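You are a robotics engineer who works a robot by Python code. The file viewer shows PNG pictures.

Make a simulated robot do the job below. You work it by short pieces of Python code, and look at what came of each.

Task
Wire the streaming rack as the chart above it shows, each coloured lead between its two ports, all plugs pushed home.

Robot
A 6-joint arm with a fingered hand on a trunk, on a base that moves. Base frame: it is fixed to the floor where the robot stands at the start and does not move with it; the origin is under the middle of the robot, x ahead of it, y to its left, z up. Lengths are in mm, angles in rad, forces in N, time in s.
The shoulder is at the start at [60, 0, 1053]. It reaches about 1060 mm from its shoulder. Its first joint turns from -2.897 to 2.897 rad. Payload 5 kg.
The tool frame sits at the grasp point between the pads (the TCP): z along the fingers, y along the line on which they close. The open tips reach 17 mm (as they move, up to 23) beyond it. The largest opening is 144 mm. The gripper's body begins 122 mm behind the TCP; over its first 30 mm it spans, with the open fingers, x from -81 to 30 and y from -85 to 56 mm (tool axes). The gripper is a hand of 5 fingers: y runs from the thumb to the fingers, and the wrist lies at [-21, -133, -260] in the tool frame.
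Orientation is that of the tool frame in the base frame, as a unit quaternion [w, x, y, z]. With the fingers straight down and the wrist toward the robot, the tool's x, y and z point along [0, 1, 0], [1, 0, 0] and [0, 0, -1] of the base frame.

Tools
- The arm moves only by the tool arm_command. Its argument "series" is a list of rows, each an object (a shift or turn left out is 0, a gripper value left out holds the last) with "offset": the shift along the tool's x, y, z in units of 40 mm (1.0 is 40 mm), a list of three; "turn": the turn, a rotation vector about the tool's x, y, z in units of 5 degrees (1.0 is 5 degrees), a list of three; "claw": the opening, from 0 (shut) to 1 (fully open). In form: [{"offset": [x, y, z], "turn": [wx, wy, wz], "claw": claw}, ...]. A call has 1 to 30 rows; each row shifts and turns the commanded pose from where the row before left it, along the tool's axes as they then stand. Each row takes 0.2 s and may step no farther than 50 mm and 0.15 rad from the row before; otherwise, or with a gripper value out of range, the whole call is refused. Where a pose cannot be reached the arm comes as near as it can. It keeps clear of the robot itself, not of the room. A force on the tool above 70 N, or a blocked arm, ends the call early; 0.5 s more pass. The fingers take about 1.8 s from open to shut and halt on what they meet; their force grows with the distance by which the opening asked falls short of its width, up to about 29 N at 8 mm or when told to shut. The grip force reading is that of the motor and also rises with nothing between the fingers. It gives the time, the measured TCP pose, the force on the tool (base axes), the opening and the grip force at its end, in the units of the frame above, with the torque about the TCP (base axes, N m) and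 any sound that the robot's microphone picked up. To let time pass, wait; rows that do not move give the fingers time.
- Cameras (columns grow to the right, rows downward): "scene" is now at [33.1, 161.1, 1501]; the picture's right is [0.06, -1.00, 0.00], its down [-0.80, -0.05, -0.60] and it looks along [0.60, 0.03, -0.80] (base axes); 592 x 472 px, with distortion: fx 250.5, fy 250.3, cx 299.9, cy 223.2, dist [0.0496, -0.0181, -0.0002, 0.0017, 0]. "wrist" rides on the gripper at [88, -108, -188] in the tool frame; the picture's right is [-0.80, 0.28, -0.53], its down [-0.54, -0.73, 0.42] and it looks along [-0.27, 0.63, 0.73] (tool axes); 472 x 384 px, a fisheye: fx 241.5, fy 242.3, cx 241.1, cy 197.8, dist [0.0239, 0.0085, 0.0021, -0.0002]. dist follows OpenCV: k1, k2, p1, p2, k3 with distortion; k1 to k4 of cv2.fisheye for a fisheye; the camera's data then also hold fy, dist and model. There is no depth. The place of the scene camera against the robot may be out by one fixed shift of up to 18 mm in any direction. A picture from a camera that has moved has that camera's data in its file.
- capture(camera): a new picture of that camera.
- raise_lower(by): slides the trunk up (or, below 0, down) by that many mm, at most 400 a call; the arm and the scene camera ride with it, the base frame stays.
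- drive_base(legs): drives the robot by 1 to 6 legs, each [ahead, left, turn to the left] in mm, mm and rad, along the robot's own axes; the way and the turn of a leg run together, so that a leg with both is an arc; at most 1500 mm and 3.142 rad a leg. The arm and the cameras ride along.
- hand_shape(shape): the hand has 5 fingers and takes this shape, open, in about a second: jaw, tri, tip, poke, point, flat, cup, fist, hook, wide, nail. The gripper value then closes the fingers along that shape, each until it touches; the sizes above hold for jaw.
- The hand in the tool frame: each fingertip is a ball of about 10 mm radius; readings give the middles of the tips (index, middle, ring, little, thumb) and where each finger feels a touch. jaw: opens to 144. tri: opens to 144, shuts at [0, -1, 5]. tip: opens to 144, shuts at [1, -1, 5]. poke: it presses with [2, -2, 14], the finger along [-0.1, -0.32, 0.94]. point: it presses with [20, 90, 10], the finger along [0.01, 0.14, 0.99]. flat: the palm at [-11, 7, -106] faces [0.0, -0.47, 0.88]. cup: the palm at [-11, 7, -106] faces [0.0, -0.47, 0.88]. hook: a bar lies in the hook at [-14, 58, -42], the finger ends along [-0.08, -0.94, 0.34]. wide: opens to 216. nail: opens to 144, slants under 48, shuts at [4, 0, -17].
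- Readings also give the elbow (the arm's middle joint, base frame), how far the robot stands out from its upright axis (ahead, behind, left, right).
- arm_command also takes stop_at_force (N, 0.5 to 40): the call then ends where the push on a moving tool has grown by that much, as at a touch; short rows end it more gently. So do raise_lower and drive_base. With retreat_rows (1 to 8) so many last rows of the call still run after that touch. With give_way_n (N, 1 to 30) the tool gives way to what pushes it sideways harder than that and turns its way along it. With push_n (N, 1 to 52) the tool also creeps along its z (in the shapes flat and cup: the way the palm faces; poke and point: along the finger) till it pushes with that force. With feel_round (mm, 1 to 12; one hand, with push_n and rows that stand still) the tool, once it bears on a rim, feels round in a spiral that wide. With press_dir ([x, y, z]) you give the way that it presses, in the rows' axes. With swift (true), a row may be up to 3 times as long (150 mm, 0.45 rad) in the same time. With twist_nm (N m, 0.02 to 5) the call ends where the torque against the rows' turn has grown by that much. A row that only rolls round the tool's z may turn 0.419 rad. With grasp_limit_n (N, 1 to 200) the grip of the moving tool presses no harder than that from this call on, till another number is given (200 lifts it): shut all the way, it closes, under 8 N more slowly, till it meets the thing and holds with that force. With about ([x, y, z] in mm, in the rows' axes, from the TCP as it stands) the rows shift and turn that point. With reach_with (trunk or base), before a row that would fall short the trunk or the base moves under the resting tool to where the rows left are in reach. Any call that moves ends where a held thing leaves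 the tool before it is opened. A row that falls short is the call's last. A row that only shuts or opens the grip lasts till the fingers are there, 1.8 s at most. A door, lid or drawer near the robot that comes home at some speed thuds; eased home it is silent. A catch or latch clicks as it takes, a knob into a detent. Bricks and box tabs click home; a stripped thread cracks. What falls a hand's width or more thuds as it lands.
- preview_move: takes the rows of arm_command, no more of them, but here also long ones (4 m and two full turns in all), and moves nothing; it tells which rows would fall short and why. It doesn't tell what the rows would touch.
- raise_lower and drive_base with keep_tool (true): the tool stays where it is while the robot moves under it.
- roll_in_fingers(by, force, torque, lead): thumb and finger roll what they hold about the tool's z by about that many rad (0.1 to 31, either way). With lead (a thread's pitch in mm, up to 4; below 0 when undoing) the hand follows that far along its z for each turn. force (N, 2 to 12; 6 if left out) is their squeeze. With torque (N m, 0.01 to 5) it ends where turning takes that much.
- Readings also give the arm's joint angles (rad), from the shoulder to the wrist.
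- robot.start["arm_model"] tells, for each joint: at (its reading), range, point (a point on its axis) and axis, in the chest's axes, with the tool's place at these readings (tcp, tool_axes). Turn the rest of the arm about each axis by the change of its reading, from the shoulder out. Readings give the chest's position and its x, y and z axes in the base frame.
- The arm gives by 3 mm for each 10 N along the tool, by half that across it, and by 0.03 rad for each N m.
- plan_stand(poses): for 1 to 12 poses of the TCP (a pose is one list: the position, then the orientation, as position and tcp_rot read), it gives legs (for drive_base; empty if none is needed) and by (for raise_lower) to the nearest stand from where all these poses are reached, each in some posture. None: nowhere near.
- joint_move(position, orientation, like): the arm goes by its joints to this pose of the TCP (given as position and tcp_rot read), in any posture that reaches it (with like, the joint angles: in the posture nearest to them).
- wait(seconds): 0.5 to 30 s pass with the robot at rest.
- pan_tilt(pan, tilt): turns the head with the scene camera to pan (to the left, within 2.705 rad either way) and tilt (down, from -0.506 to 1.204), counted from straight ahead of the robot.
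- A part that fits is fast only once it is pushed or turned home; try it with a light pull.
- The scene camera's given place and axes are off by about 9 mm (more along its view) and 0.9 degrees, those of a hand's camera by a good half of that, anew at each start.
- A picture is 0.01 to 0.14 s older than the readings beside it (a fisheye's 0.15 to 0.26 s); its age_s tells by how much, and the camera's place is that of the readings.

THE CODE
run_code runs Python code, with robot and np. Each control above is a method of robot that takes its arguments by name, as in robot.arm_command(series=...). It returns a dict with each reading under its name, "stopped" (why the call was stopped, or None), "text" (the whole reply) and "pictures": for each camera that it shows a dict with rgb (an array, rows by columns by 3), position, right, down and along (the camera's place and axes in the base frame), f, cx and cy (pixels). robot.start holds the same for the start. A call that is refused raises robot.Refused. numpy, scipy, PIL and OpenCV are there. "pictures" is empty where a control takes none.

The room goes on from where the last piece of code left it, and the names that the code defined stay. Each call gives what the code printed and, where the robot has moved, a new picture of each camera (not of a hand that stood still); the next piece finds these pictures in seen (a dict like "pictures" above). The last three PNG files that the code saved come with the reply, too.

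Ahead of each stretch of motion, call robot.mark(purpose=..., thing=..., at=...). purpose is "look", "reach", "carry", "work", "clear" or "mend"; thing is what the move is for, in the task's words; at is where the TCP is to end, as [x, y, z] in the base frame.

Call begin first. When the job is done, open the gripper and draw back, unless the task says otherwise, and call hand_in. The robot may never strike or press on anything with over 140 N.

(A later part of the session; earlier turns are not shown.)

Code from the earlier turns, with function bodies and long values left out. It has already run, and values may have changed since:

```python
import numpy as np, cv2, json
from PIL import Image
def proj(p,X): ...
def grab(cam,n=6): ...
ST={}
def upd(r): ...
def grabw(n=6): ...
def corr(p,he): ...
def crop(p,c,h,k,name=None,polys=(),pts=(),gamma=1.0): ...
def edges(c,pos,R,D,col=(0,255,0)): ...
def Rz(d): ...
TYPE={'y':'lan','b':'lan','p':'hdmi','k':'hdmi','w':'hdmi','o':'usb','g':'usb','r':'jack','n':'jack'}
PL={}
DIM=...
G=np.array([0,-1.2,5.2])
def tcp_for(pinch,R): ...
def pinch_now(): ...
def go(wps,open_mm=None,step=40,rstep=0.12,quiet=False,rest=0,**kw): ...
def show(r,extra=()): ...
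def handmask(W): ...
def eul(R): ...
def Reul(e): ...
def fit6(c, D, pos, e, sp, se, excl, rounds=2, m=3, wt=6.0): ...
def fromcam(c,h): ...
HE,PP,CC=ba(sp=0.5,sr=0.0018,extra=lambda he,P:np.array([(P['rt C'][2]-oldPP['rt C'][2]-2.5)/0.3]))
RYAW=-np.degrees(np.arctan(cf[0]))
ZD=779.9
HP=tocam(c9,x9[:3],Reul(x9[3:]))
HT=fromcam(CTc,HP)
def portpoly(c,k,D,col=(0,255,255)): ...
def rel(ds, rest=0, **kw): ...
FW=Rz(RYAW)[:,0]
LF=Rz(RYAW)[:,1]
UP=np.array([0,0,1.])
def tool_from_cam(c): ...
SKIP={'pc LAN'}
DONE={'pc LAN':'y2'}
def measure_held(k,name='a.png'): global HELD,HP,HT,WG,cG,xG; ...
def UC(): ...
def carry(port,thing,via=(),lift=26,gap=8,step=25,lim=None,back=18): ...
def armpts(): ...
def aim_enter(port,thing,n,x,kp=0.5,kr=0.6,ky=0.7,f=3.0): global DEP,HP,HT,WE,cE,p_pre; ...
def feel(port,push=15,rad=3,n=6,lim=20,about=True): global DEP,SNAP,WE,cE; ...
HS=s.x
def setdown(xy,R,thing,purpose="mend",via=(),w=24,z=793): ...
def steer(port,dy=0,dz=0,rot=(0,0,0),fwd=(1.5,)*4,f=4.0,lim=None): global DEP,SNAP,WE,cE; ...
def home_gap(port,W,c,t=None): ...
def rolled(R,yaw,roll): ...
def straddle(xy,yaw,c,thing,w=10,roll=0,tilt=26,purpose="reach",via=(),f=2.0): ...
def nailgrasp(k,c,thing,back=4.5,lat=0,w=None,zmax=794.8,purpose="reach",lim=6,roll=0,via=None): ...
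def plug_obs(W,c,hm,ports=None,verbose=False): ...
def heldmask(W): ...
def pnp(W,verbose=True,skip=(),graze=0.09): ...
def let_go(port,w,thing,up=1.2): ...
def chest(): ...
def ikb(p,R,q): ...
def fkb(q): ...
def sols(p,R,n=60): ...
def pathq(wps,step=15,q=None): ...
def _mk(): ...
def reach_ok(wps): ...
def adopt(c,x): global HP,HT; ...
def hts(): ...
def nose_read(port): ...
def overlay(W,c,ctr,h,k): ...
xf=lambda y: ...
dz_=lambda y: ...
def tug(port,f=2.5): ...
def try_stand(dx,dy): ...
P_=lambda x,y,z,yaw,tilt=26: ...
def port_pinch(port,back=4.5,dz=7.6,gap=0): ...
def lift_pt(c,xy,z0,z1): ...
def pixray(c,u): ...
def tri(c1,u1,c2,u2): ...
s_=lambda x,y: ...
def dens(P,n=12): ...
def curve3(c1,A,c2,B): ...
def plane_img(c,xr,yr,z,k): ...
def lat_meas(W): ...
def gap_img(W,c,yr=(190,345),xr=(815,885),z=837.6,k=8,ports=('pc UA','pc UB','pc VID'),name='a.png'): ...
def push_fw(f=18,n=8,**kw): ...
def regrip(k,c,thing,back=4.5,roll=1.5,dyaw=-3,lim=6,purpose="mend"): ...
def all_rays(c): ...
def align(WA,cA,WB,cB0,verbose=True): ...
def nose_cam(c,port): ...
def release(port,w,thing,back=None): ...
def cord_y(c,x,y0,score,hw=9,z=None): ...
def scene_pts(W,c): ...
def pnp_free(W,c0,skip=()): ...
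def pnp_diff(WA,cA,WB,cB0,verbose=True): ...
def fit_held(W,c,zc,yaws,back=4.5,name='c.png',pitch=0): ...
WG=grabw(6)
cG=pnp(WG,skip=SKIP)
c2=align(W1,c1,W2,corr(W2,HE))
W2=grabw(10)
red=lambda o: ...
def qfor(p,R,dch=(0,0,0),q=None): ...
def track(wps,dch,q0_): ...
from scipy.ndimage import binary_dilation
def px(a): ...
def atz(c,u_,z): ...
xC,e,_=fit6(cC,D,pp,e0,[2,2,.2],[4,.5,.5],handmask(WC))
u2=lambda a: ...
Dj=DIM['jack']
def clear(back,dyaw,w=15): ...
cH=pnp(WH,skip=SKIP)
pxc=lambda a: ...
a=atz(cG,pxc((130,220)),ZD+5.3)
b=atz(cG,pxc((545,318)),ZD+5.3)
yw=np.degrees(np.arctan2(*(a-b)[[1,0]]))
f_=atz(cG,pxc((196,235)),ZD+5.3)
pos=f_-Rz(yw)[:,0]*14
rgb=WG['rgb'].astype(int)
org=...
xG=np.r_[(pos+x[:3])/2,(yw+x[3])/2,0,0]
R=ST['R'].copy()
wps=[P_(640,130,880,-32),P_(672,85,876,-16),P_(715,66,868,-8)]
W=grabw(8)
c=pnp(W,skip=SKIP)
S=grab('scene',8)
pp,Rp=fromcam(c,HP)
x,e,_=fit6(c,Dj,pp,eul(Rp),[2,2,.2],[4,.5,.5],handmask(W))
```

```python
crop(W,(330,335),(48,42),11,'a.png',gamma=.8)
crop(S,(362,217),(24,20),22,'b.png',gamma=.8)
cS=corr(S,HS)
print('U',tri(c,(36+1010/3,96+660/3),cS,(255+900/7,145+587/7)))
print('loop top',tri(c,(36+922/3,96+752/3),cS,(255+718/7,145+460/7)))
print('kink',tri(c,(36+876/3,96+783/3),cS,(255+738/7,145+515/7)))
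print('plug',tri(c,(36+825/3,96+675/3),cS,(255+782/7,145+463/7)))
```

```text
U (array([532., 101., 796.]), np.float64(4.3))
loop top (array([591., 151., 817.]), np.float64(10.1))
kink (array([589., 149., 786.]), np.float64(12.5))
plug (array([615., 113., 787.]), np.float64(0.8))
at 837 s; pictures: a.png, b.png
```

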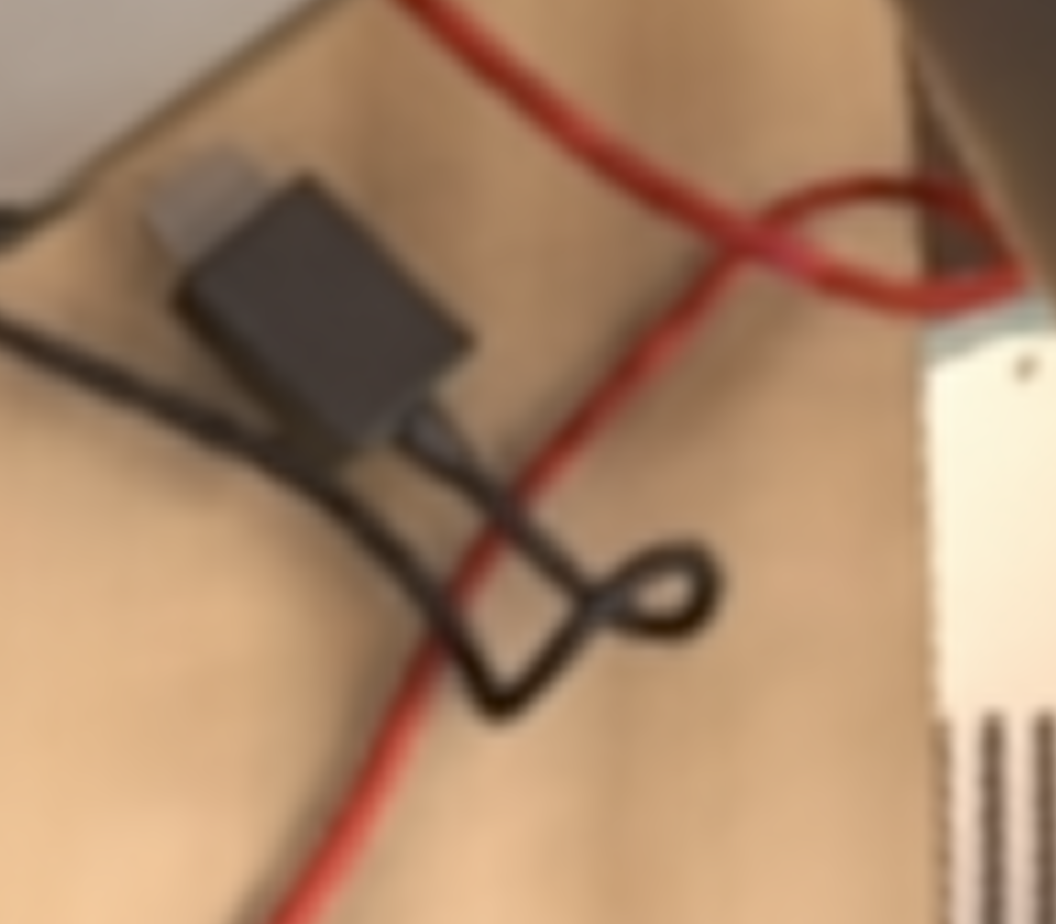

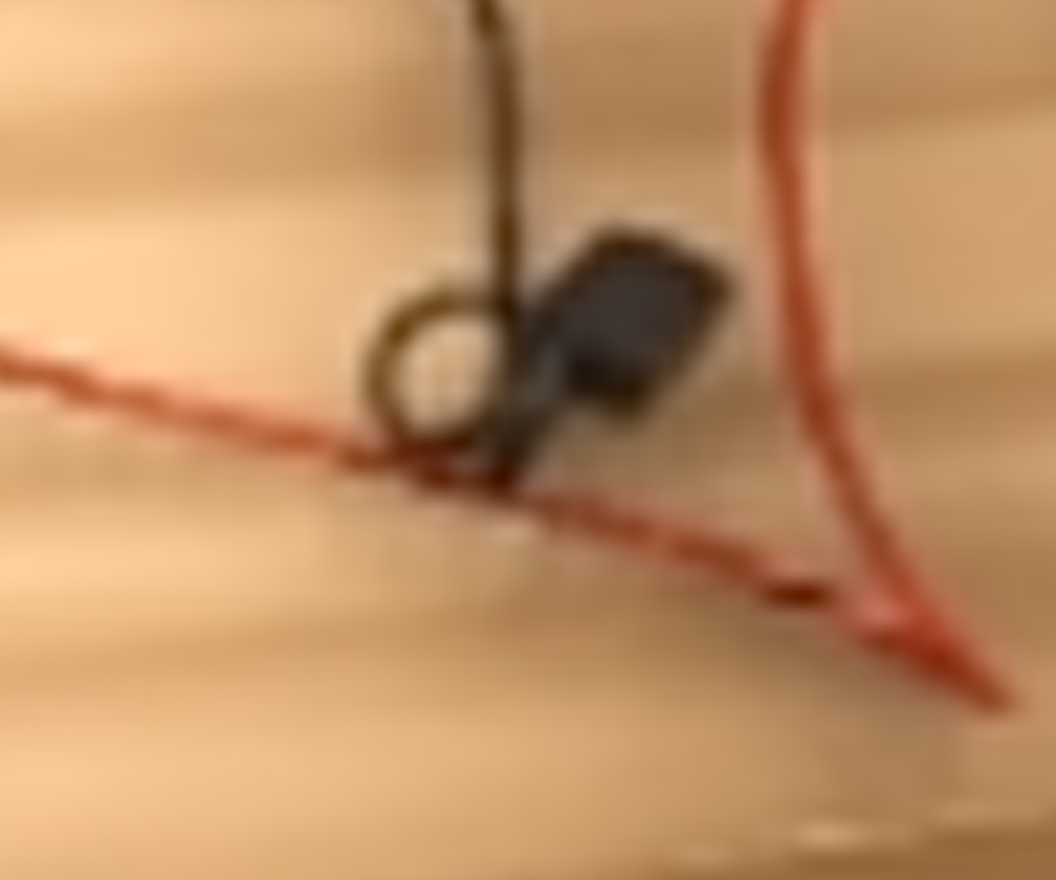

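```python
e0=eul(Rp);xm=np.r_[pp-[0,0,1.2],e0[0]-0.8,e0[1]+1,e0[2]-7.5];adopt(c,xm);D=Dj
carry('mx B',"red lead",lift=0,gap=20,back=30,step=14);print(hts(),nose_read('mx B').round(1))
S=grab('scene',8);crop(S,(340,205),(85,60),7,'c.png')
WC=grabw(10);cC=pnp(WC,skip=SKIP);uu=proj(cC,np.array([PP['mx B']]))[0]
Image.fromarray(np.hstack([crop(WC,(uu+UC())/2,(44,30),8,gamma=.7),crop(WC,(uu+UC())/2,(44,30),8,gamma=.7,polys=edges(cC,xC[:3],Reul(xC[3:]),D)+portpoly(cC,'mx B',D))])).save('a.png')
```

```text
ik err 0.0 margins [2.67 1.65 0.81 1.8  1.77 1.2 ] end [ 0.18  0.41  0.    1.45 -0.9   1.09  1.63]
t 840.0 pinch [824.6  59.6 839. ] tilt 24.5 yaw -4.6 roll -8.3 F [-0.7, 0.6, 0.1] open 5.4 gf 7.6 tips [5.7, 11.6, -16.1] [2.7, -14.3, -19.1] stop None
    mean force: [-0.12, 0.34, -0.11]
    touch: [[2.7, 5.1, -12.9], -, -, -, [2.9, -6.2, -11.0]]
pnp n 5 shift px [1.27 2.04] d [-1.1 -1.2 -0.1] [ 2.5  1.6 -0.9] rms 0.28
nose rigid [-19.   -1.2   0.2] [ 0.2 -0.1 -0. ]  refit [-18.4  -2.5   0.2] [-2.7 -0.  -0. ] rms 4.5
[np.float64(12.8), np.float64(11.2)] [-19.9  -0.4  -1.2]
pnp n 5 shift px [1.28 2.04] d [-1.1 -1.2 -0.1] [ 2.6  1.6 -0.9] rms 0.28
at 840 s; pictures: scene, wrist, b.png, c.png, a.png
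```

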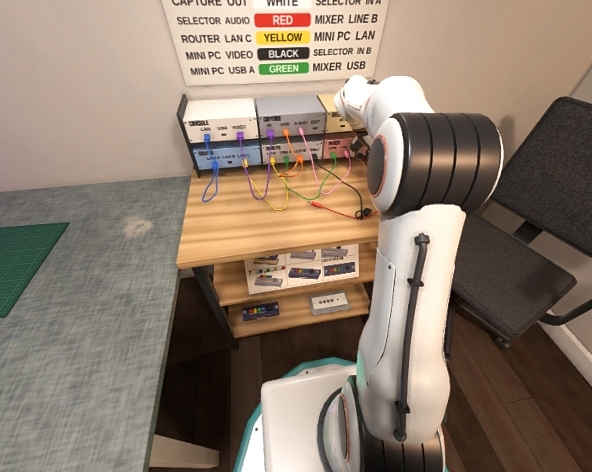

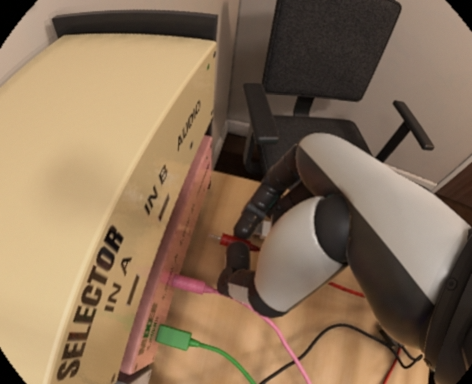

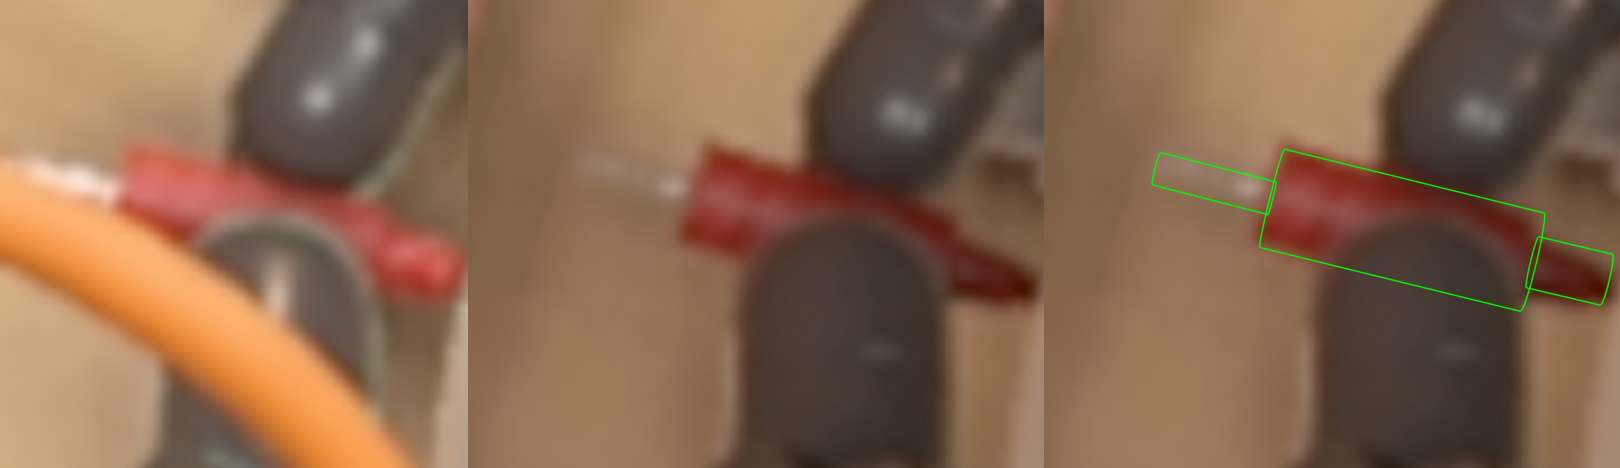

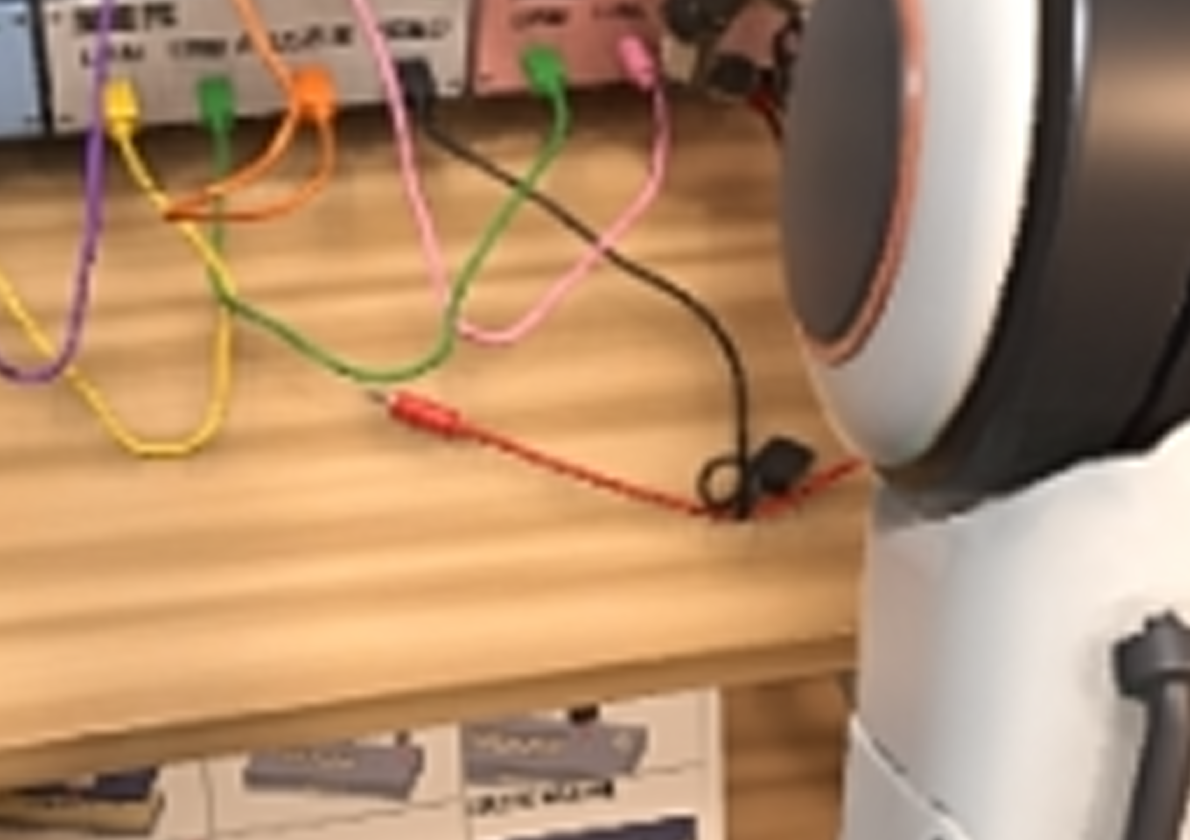

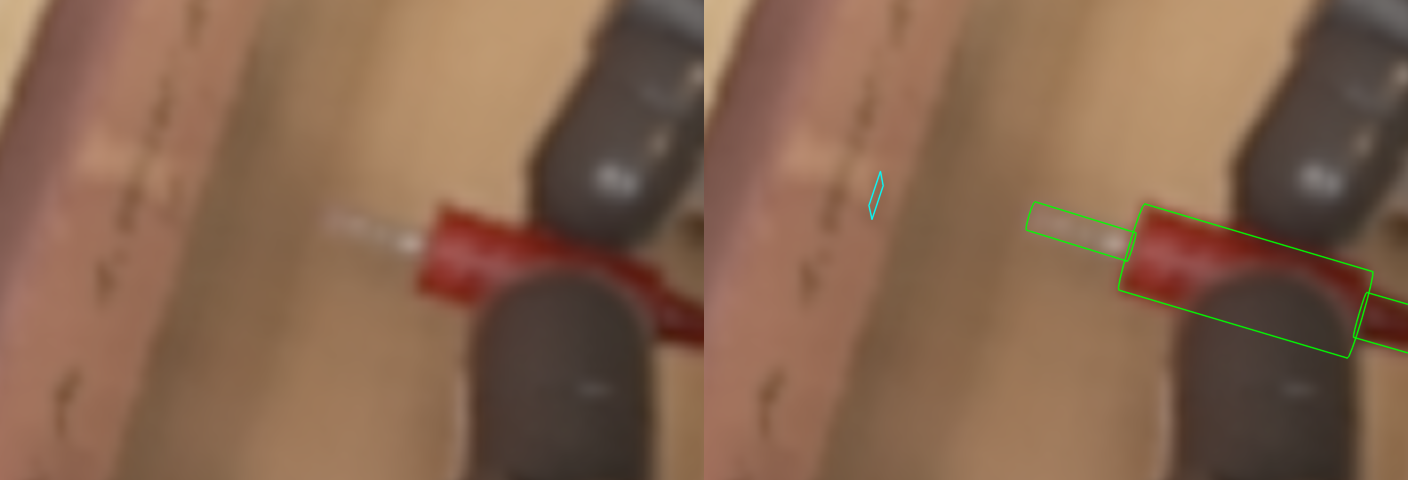

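```python
pp,Rp=fromcam(cC,HP);xC,e,_=fit6(cC,D,pp,eul(Rp),[2,2,.2],[4,.5,.5],handmask(WC));print(xC.round(1),round(e,1))
xm=xC.copy();xm[4]+=1;xm[3]+=0.35;adopt(cC,xm)
cA2=align(W,c,WC,corr(WC,HE));cD=pnp_diff(W,c,WC,corr(WC,HE))
for n_,c_ in (('pnp',cC),('align',cA2),('diff',cD)): print(n_,nose_cam(c_,'mx B').round(1))
print('read',nose_read('mx B').round(1))
pnp(WC,'v',skip=SKIP)
ims=[]
for c_ in (cC,cA2,cD):
    uu=proj(cC,np.array([PP['mx B']+LF*20]))[0]
    ims.append(crop(WC,uu+[6,0],(24,42),9,gamma=.7,polys=portpoly(c_,'mx B',D)+edges(c_,PP['mx A']-FW*14,Rz(RYAW),{**D,'l':.01})))
Image.fromarray(np.hstack(ims)).save('a.png')
uu=proj(c,np.array([PP['mx B']]))[0];crop(W,uu,(20,20),18,'b.png',polys=portpoly(c,'mx B',D))
```

```text
[830.9  59.8 833.7  -1.6  -0.   -0. ] 4.5
align n [1200, 1000, 600] d [ 1.66 -0.39  0.44] [-0.4  2.9 -8.9] med res 0.77
diff: too few []
pnp [-18.4  -2.3   0.6]
align [-19.2  -1.8   0.3]
diff [-19.5  -1.   -0.1]
read [-19.3  -1.6  -0.7]
   mx A [0.1  1.91] rms 4.4
   mx USB [0.54 2.04] rms 7.0
[('sel A', [1.9, 2.8], np.float64(0.34)), ('sel AUD', [1.3, 2.4], np.float64(0.26)), ('s sel R0', [1.4, 1.8], np.float64(0.25)), ('mx A', [0.1, 1.9], None), ('mx USB', [0.5, 2.0], None)]
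pnp n 5 shift px [1.28 2.04] d [-1.1 -1.2 -0.1] [ 2.6  1.6 -0.9] rms 0.28
at 840 s; pictures: a.png, b.png
```

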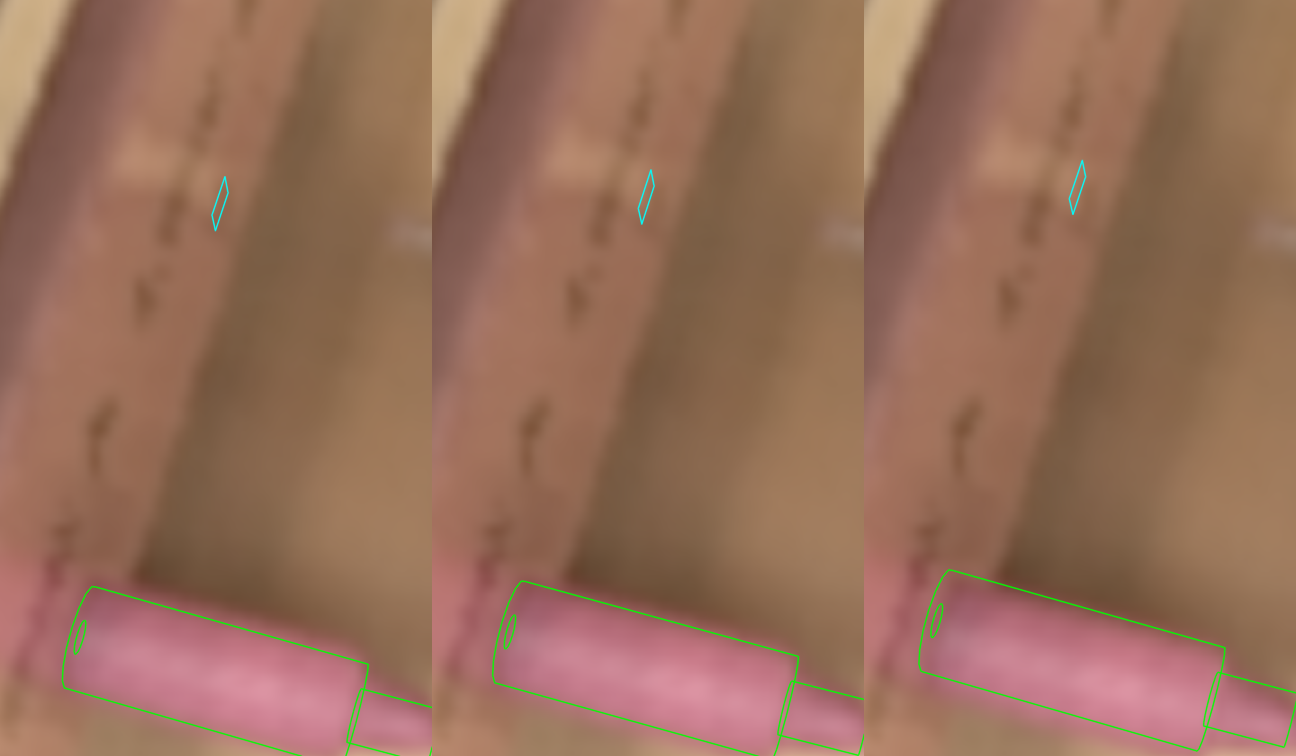

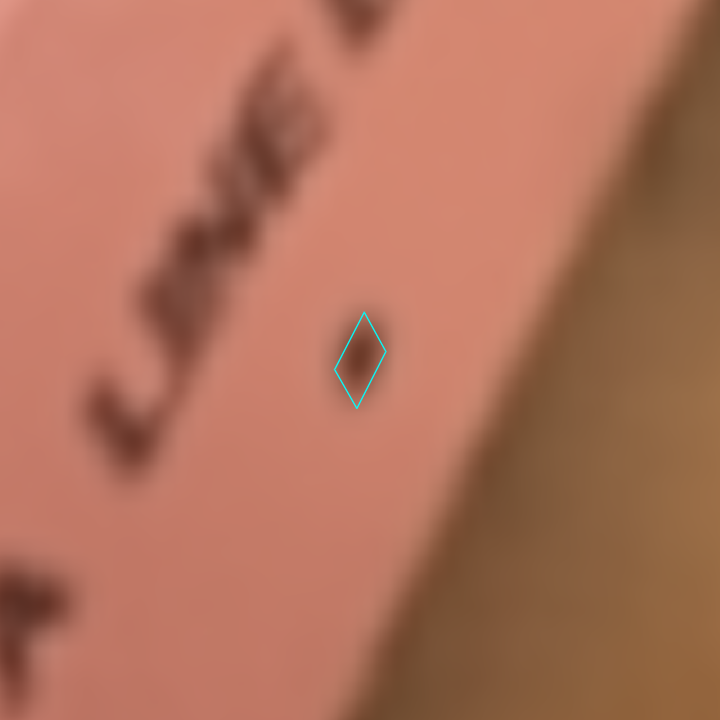

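```python
robot.mark(purpose="work",thing="red lead into mixer LINE B",at=(ST['p']+FW*15).round().tolist())
steer('mx B',dy=2.3,dz=-0.3,rot=(2.2,-0.5,0),fwd=(3,4,4,3.5,.01,.01,.01),f=3)
print('read',nose_read('mx B').round(1),hts())
WE=grabw(10);cE=pnp(WE,'v',skip=SKIP|{'mx B'});cB=align(WC,cC,WE,corr(WE,HE))
print('pnp',nose_cam(cE,'mx B').round(1),'align',nose_cam(cB,'mx B').round(1))
pp,Rp=fromcam(cB,HP);xE,e,_=fit6(cB,D,pp,eul(Rp),[2,2,.2],[4,.5,.5],handmask(WE));print((xE-np.r_[pp,eul(Rp)]).round(1),eul(Rp).round(1),round(e,1))
Image.fromarray(np.hstack([crop(WE,UC()-[14,-16],(36,44),9,gamma=.7),crop(WE,UC()-[14,-16],(36,44),9,gamma=.7,polys=edges(cB,pp,Rp,D)+portpoly(cB,'mx B',D)+edges(cB,PP['mx A']-FW*14,Rz(RYAW),{**D,'l':.01}))])).save('a.png')
```

```text
t 841.6 pinch [840.2  61.2 840.5] tilt 23.9 yaw -2.7 roll -8.4 F [-0.5, 0.2, -0.1] open 5.0 gf 7.5 tips [5.7, 11.6, -16.1] [3.2, -14.5, -17.4] stop None
    mean force: [0.02, 0.01, 0.06]
    torque: [-0.01, -0.06, -0.05]
    touch: [[2.7, 5.3, -13.0], -, -, -, [3.0, -6.3, -11.0]]
nose [-4.   1.1  1.1] snap False
read [-3.8  0.8  0.5] [np.float64(12.9), np.float64(11.2)]
   mx A [2.57 0.93] rms 3.9
   mx USB [0.68 2.35] rms 6.6
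[('sel AUD', [0.9, 1.3], np.float64(0.18)), ('mx A', [2.6, 0.9], None), ('mx USB', [0.7, 2.4], None)]
pnp: too few
align n [1200, 1000, 600] d [ 1.1  -1.2  -1.42] [-2.6 -1.5 -2.3] med res 0.45
pnp [-4.   1.1  1.1] align [-3.4 -0.3 -0.4]
[ 0.3  0.2 -0.1  0.4  0.1 -0. ] [ 0.5  0.6 -0.1] 5.0
at 842 s; pictures: scene, wrist, b.png, a.png
```

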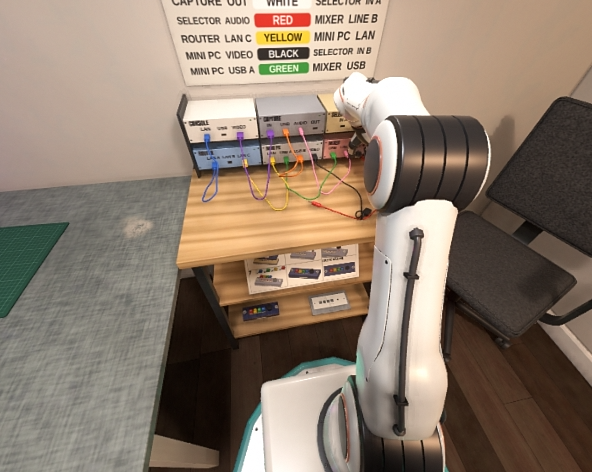

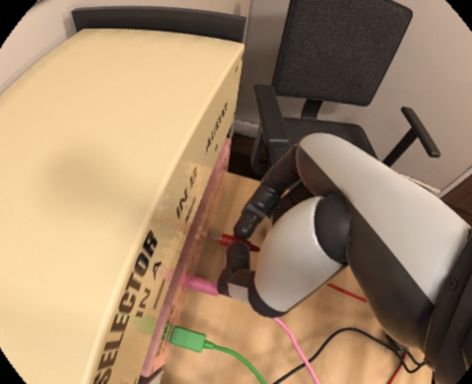

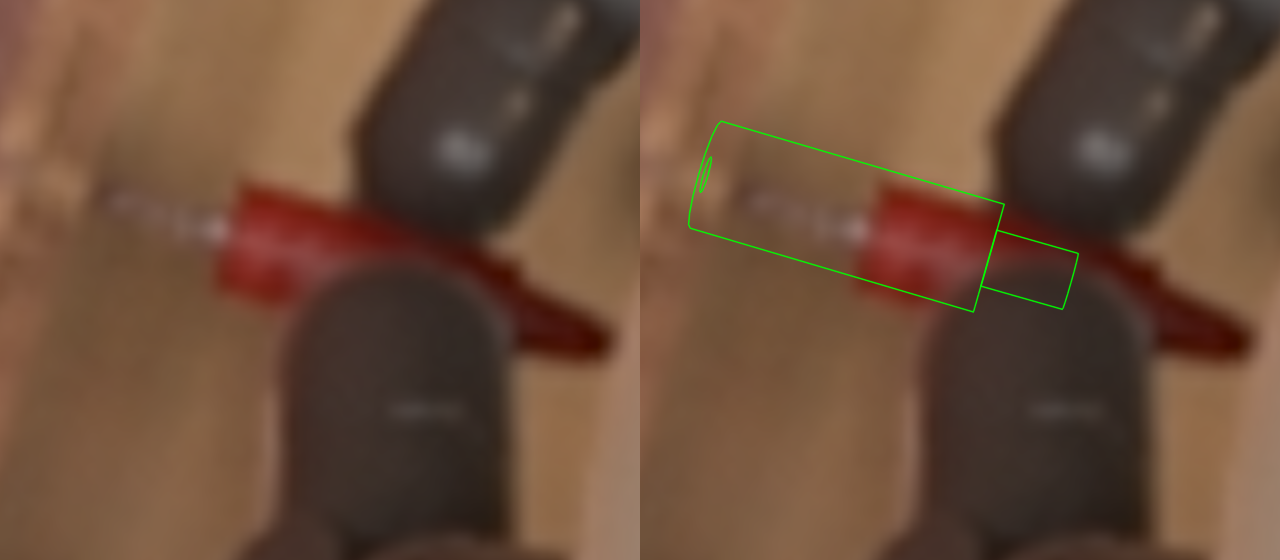

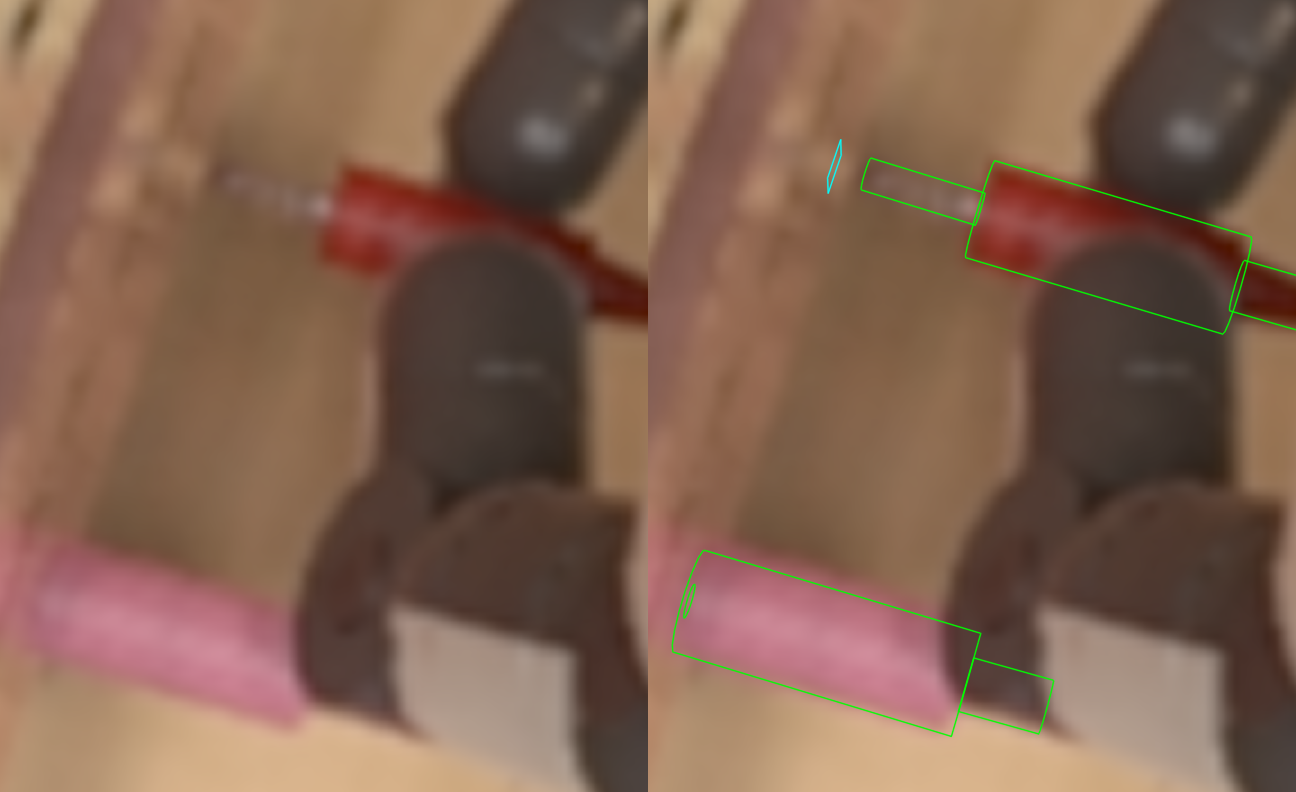

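```python
steer('mx B',dy=-0.1,dz=-0.3,fwd=(0.5,)+(1.2,)*6,f=3.4,lim=8.5)
print('read',nose_read('mx B').round(1),hts())
WE2=grabw(8);cB2=align(WE,cB,WE2,corr(WE2,HE));print('align',nose_cam(cB2,'mx B').round(1))
pp,Rp=fromcam(cB2,HP);xE,e,_=fit6(cB2,D,pp,eul(Rp),[3,2,.2],[4,.5,.5],handmask(WE2));print((xE-np.r_[pp,eul(Rp)]).round(1),round(e,1),(Rz(RYAW).T@(xE[:3]+Reul(xE[3:])[:,0]*26.5-PP['mx B'])).round(1))
Image.fromarray(np.hstack([crop(WE2,UC()-[14,-16],(36,44),9,gamma=.7),crop(WE2,UC()-[14,-16],(36,44),9,gamma=.7,polys=edges(cB2,pp,Rp,D)+portpoly(cB2,'mx B',D)+edges(cB2,PP['mx A']-FW*14,Rz(RYAW),{**D,'l':.01}))])).save('a.png')
```

```text
t 843.5 pinch [846.2  58.3 838.8] tilt 23.9 yaw -2.7 roll -8.4 F [-2.7, -0.4, -0.7] open 4.2 gf 9.0 tips [5.7, 11.6, -16.1] [3.2, -14.5, -17.4] stop None
    torque: [-0.01, -0.1, 0.01]
    touch: [[1.7, 5.1, -10.7], -, -, -, [3.8, -6.1, -9.4]]
nose [ 4.3 -0.   0.9] snap False
read [ 2.2 -2.2 -1.2] [np.float64(10.4), np.float64(10.1)]
align n [1200, 1000, 600] d [ 3.12  2.15 -7.42] [-9.6  7.5 -9. ] med res 0.72
align [ 4.6  0.2 -6.2]
[-0.5  0.5 -0.1  0.   0.2 -0. ] 6.8 [ 4.1  0.7 -6.2]
at 844 s; pictures: scene, wrist, b.png, a.png
```

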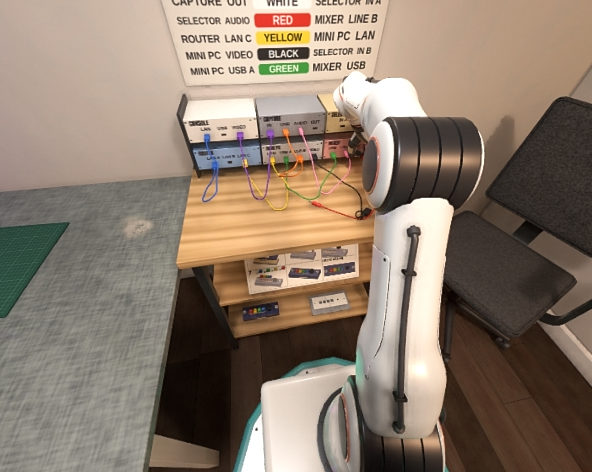

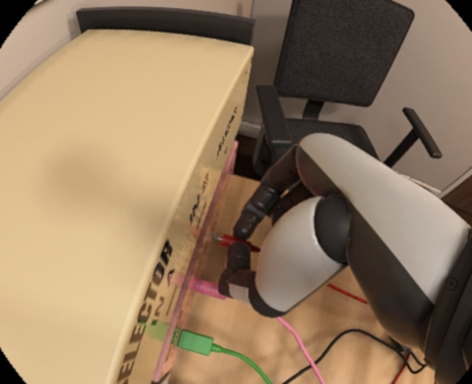

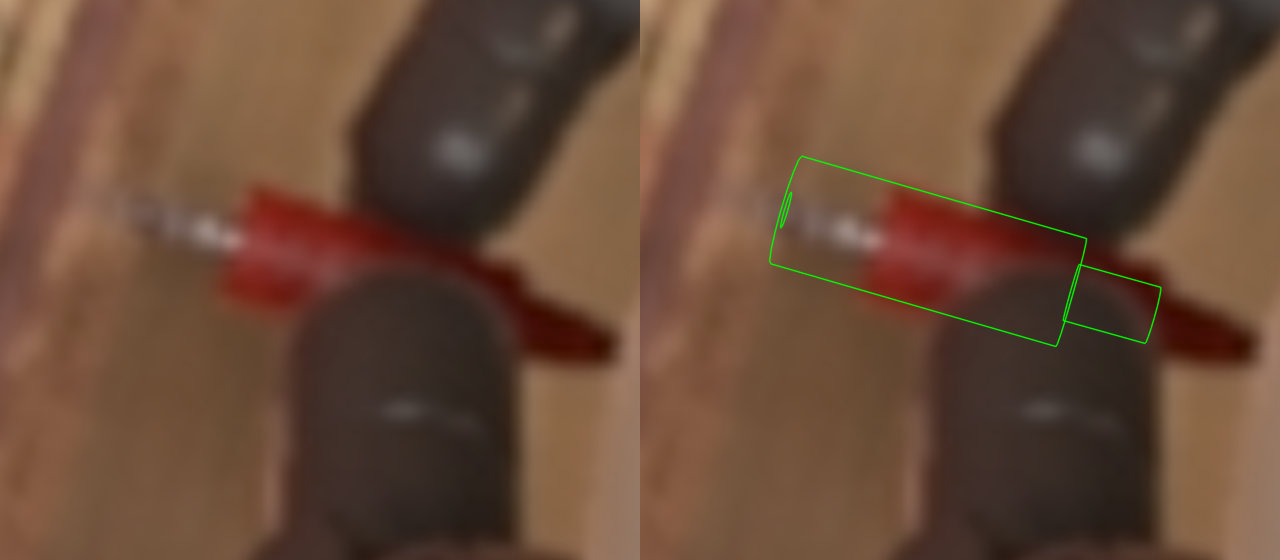

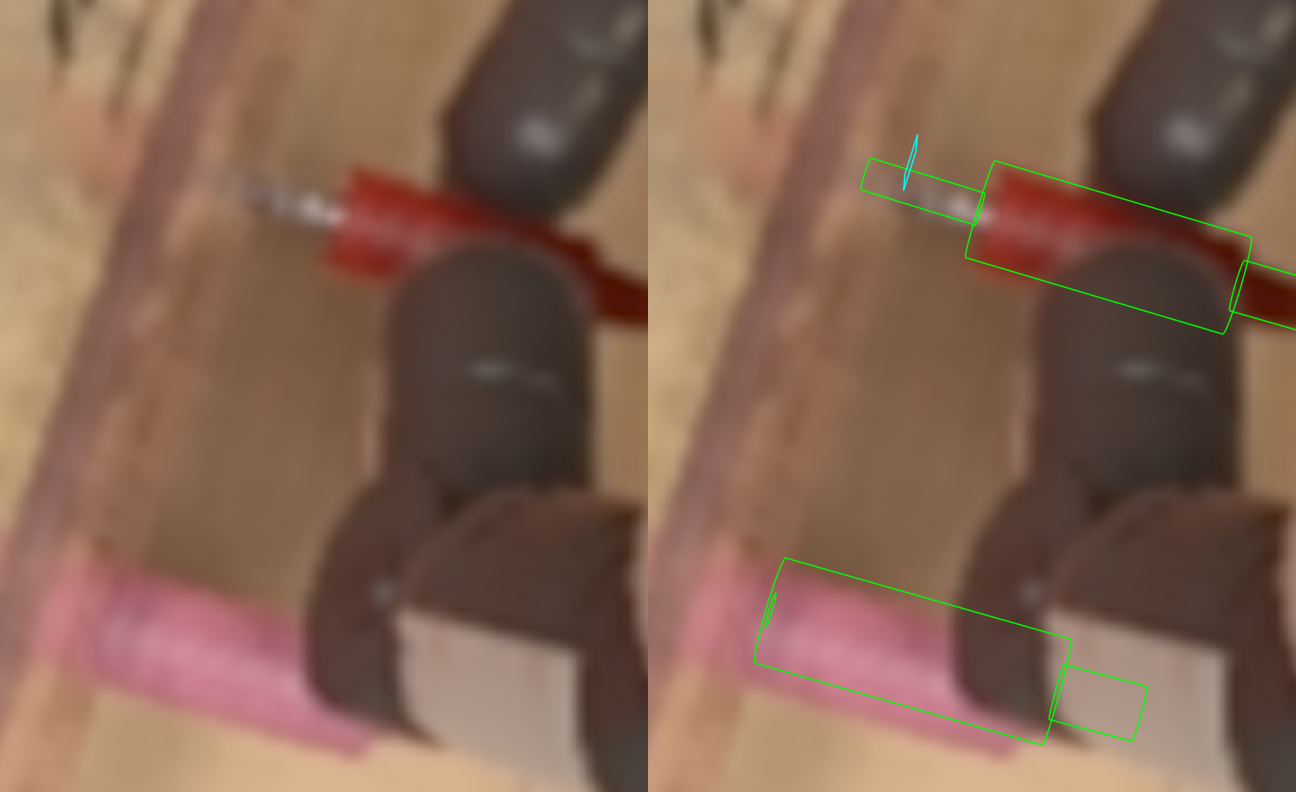

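```python
steer('mx B',dy=0.3,dz=0.3,fwd=(0.3,)+(1.0,)*4,f=4.5,lim=12)
print('read',nose_read('mx B').round(1),hts())
WE2=grabw(8);cE=pnp(WE2,'v',skip=SKIP|{'mx B'})
Image.fromarray(np.hstack([crop(WE2,UC()-[10,-16],(36,44),9,gamma=.7),crop(WE2,UC()-[10,-16],(36,44),9,gamma=.7,polys=portpoly(cE,'mx B',D)+edges(cE,PP['mx B']-FW*21.5,Rz(RYAW),D)+edges(cE,PP['mx A']-FW*14,Rz(RYAW),{**D,'l':.01}))])).save('a.png')
pt,Rt=tool_from_cam(cE);t=ST['r']['touch'];m=(np.array(t[0])+np.array(t[4]))/2
print('contact cam',(Rz(RYAW).T@(pt+Rt@m-PP['mx B'])).round(1),'pinch cam',(Rz(RYAW).T@(pt+Rt@G-PP['mx B'])).round(1),'pinch read',(Rz(RYAW).T@(pinch_now()-PP['mx B'])).round(1))
```

```text
t 844.8 pinch [849.7  60.7 841. ] tilt 23.9 yaw -2.8 roll -8.4 F [-5.1, 0.1, 0.6] open 4.3 gf 12.0 tips [5.7, 11.6, -16.1] [2.5, -13.5, -17.6] stop None
    torque: [0.0, -0.07, 0.0]
    touch: [[1.4, 4.9, -9.7], -, -, -, [2.3, -4.8, -10.6]]
nose [6.3 0.5 1. ] snap False
read [5.7 0.1 1. ] [np.float64(9.3), np.float64(10.5)]
   mx USB [0.99 1.11] rms 6.9
[('sel AUD', [1.0, 1.4], np.float64(0.11)), ('mx USB', [1.0, 1.1], None)]
pnp: too few
contact cam [-23.7   0.1   0.4] pinch cam [-25.5  -0.4   7.4] pinch read [-26.1  -0.8   7.5]
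at 845 s; pictures: scene, wrist, b.png, a.png
```

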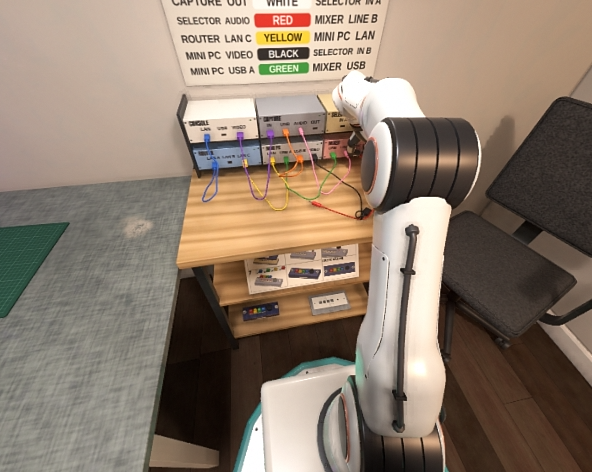

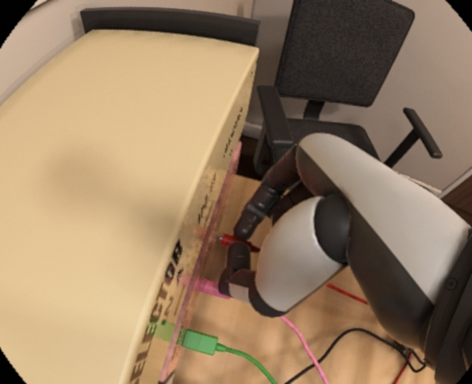

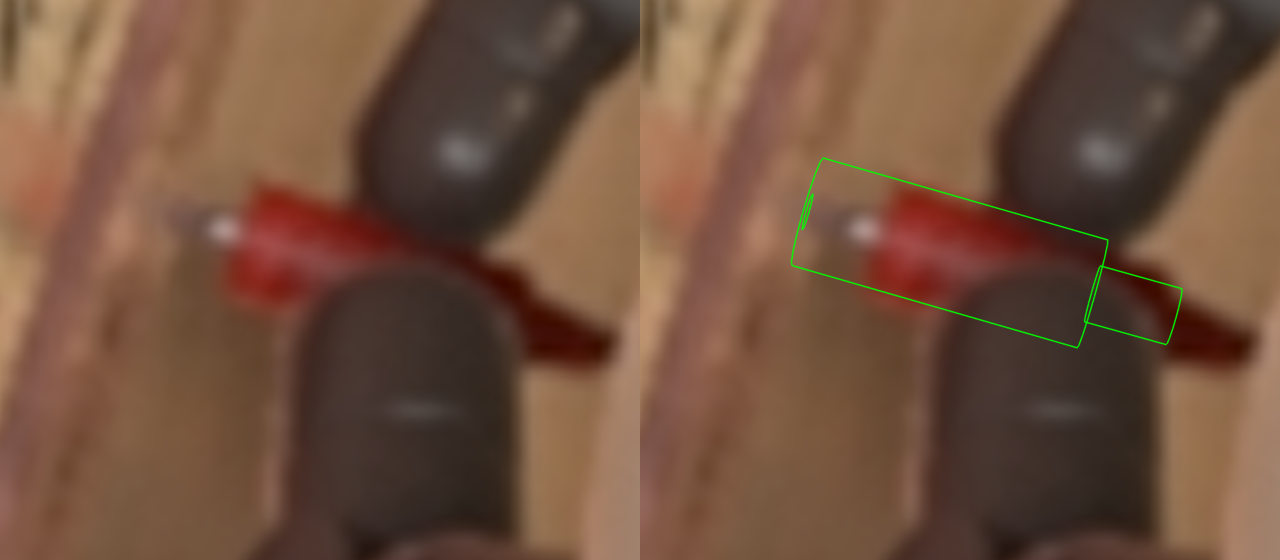

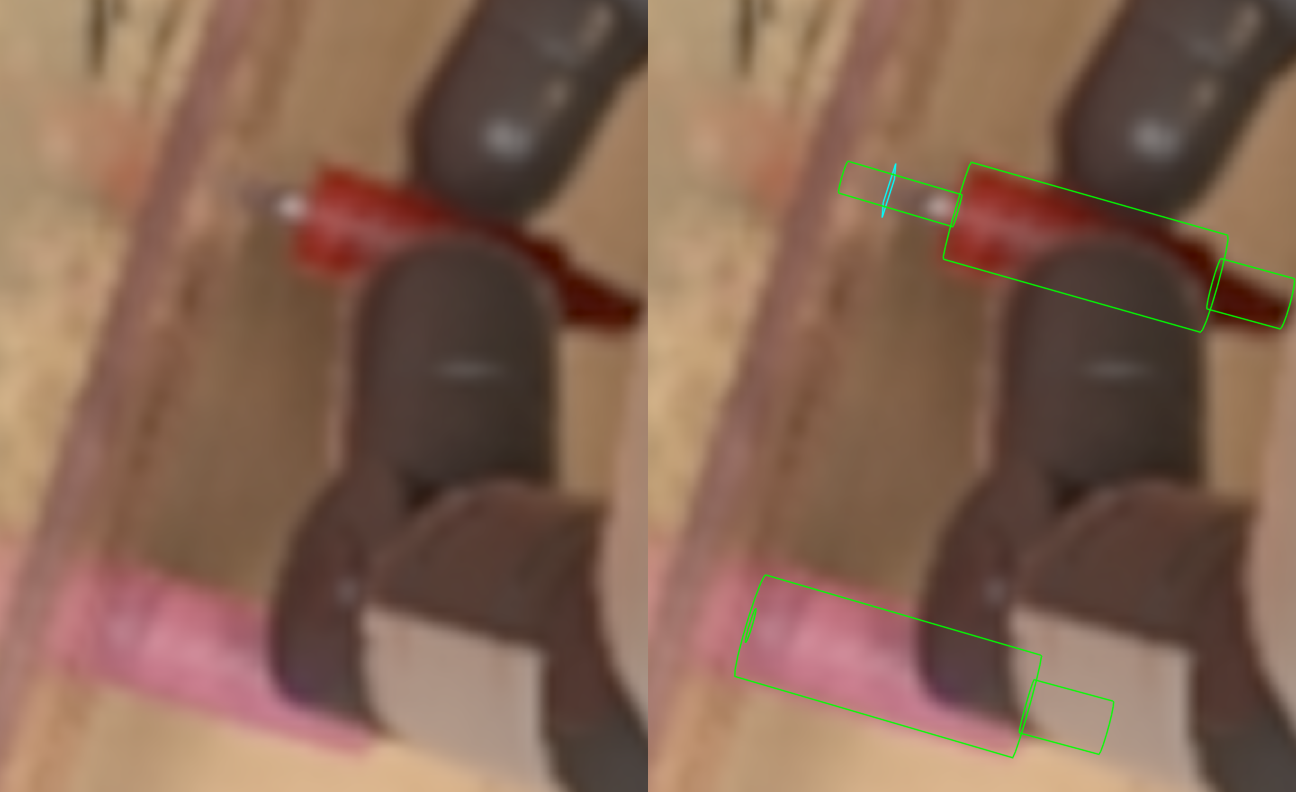

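```python
def shoulder_jack(port,thing,dy=0,dz=-1.5,back=22):
    robot.mark(purpose="work",thing=thing,at=(ST['p']-FW*10).round().tolist())
    R=ST['R'].copy();d=-FW*(back-0.8)+LF*dy+UP*dz
    rows=[{'claw':11/144,'offset':(R.T@(-FW*0.8)/40).tolist()},{},{}]+[{'offset':(R.T@d/4/40).tolist()}]*4+[{}]
    r=upd(robot.arm_command(series=rows));show(r)
    W1=grabw(4);c1=pnp(W1,skip=SKIP|{port});pt,Rt=tool_from_cam(c1);pc=Rz(RYAW).T@(pt+Rt@G-PP[port]);print('pinch cam',pc.round(1),'read',(Rz(RYAW).T@(pinch_now()-PP[port])).round(1))
    crop(W1,UC()-[14,3],(38,22),13,'a.png',gamma=.7,polys=edges(c1,PP[port]-FW*21.3,Rz(RYAW),DIM['jack']))
shoulder_jack('mx B',"red lead into mixer LINE B")
```

```text
t 848.2 pinch [829.5  60.4 839. ] tilt 23.9 yaw -2.7 roll -8.4 F [-0.2, 0.2, 0.8] open 11.1 gf 0.1 tips [4.9, 16.3, -15.7] [2.3, -17.2, -17.8] stop None
pnp n 3 shift px [0.87 1.8 ] d [-0.5 -1.4  0.1] [ 1.1 -0.3  0.3] rms 0.25
pinch cam [-45.7  -1.1   5.5] read [-46.3  -0.7   5.5]
at 848 s; pictures: scene, wrist, a.png
```

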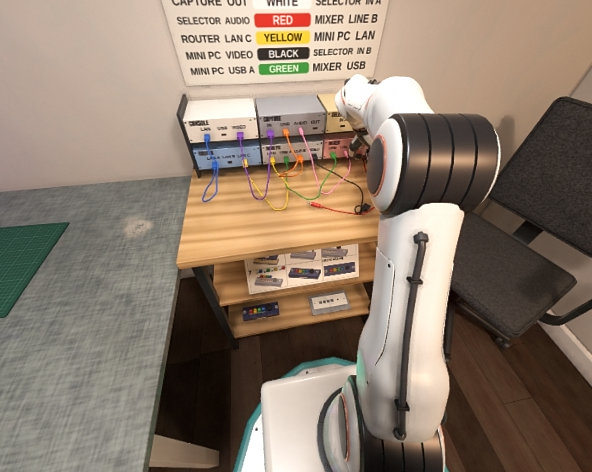

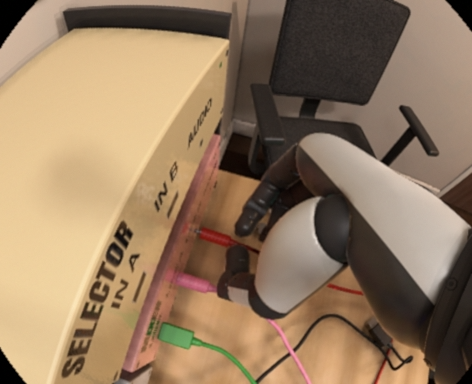

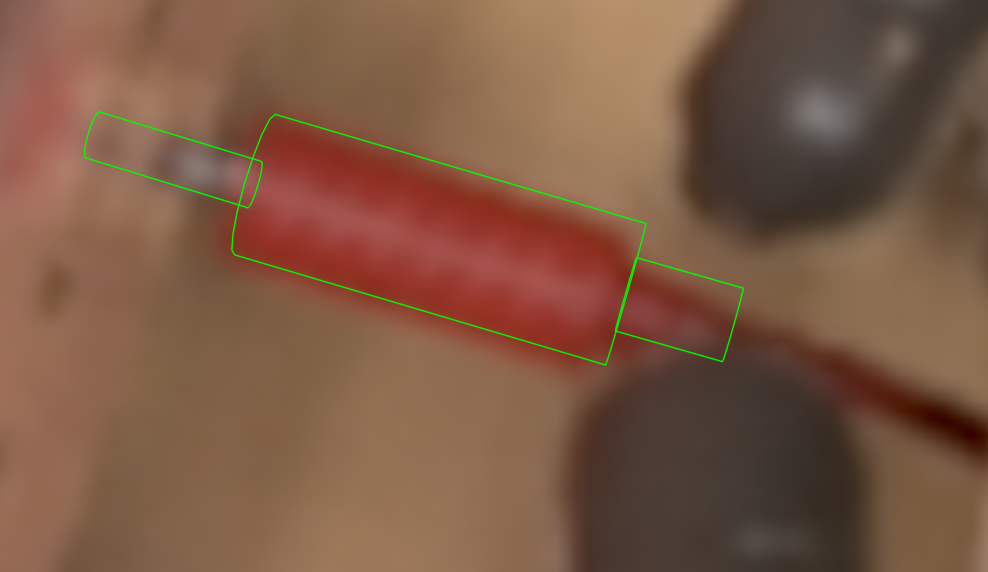

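```python
def shoulder_push(port,thing,dy=0,dz=0,n=13,f=15,lim=12):
    global W2,c2
    robot.mark(purpose="work",thing=thing,at=(ST['p']+FW*12).round().tolist())
    R=ST['R'].copy()
    r=upd(robot.arm_command(series=[{'claw':0,'offset':(R.T@(LF*dy+UP*dz)/40).tolist()},{},{},{}],grasp_limit_n=lim));show(r)
    r=rel([FW*1.5]*n,stop_at_force=f)
    W2=grabw(8);c2=pnp(W2,skip=SKIP|{port});Dp={**DIM[TYPE[(DONE.get(port) or HELD)[0]]],'l':.01};u=UC()-[10,2]
    Image.fromarray(np.hstack([crop(W2,u,(32,26),10,gamma=.7),crop(W2,u,(32,26),10,gamma=.7,polys=edges(c2,PP[port]-FW*Dp['L']/2,Rz(RYAW),Dp))])).save('a.png')
shoulder_push('mx B',"red lead into mixer LINE B",dy=0.3,dz=-0.6)
```

```text
t 850.5 pinch [829.1  61.  838.8] tilt 23.9 yaw -2.8 roll -8.4 F [-3.0, -0.4, -0.4] open 0.0 gf 4.7 tips [4.3, 8.3, -15.8] [2.4, -12.1, -17.8] stop None
    mean force: [-1.67, -0.13, -0.2]
    touch: [[5.7, 1.4, -12.3], -, -, -, [4.8, -4.4, -11.9]]
t 853.2 pinch [838.2  60.6 838.2] tilt 24.0 yaw -3.0 roll -8.7 F [-6.4, -2.5, 0.8] open 0.0 gf 11.6 tips [4.8, 10.3, -14.5] [0.0, -10.9, -17.7] stop stopped in row 11: the force on the tool changed by as much as was asked; the commanded pose now lies on the row's line, as far along as the tool got
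    touch: [[7.5, 3.0, -8.1], -, -, -, [4.5, -4.0, -10.3]]
    heard: snap
    stopped in row 11: the force on the tool changed by as much as was asked; the commanded pose now lies on the row's line, as far along as the tool got
pnp n 5 shift px [0.83 1.08] d [-0.5 -1.1 -0.6] [ 0.1 -0.5  0.7] rms 0.18
at 853 s; pictures: scene, wrist, a.png
```

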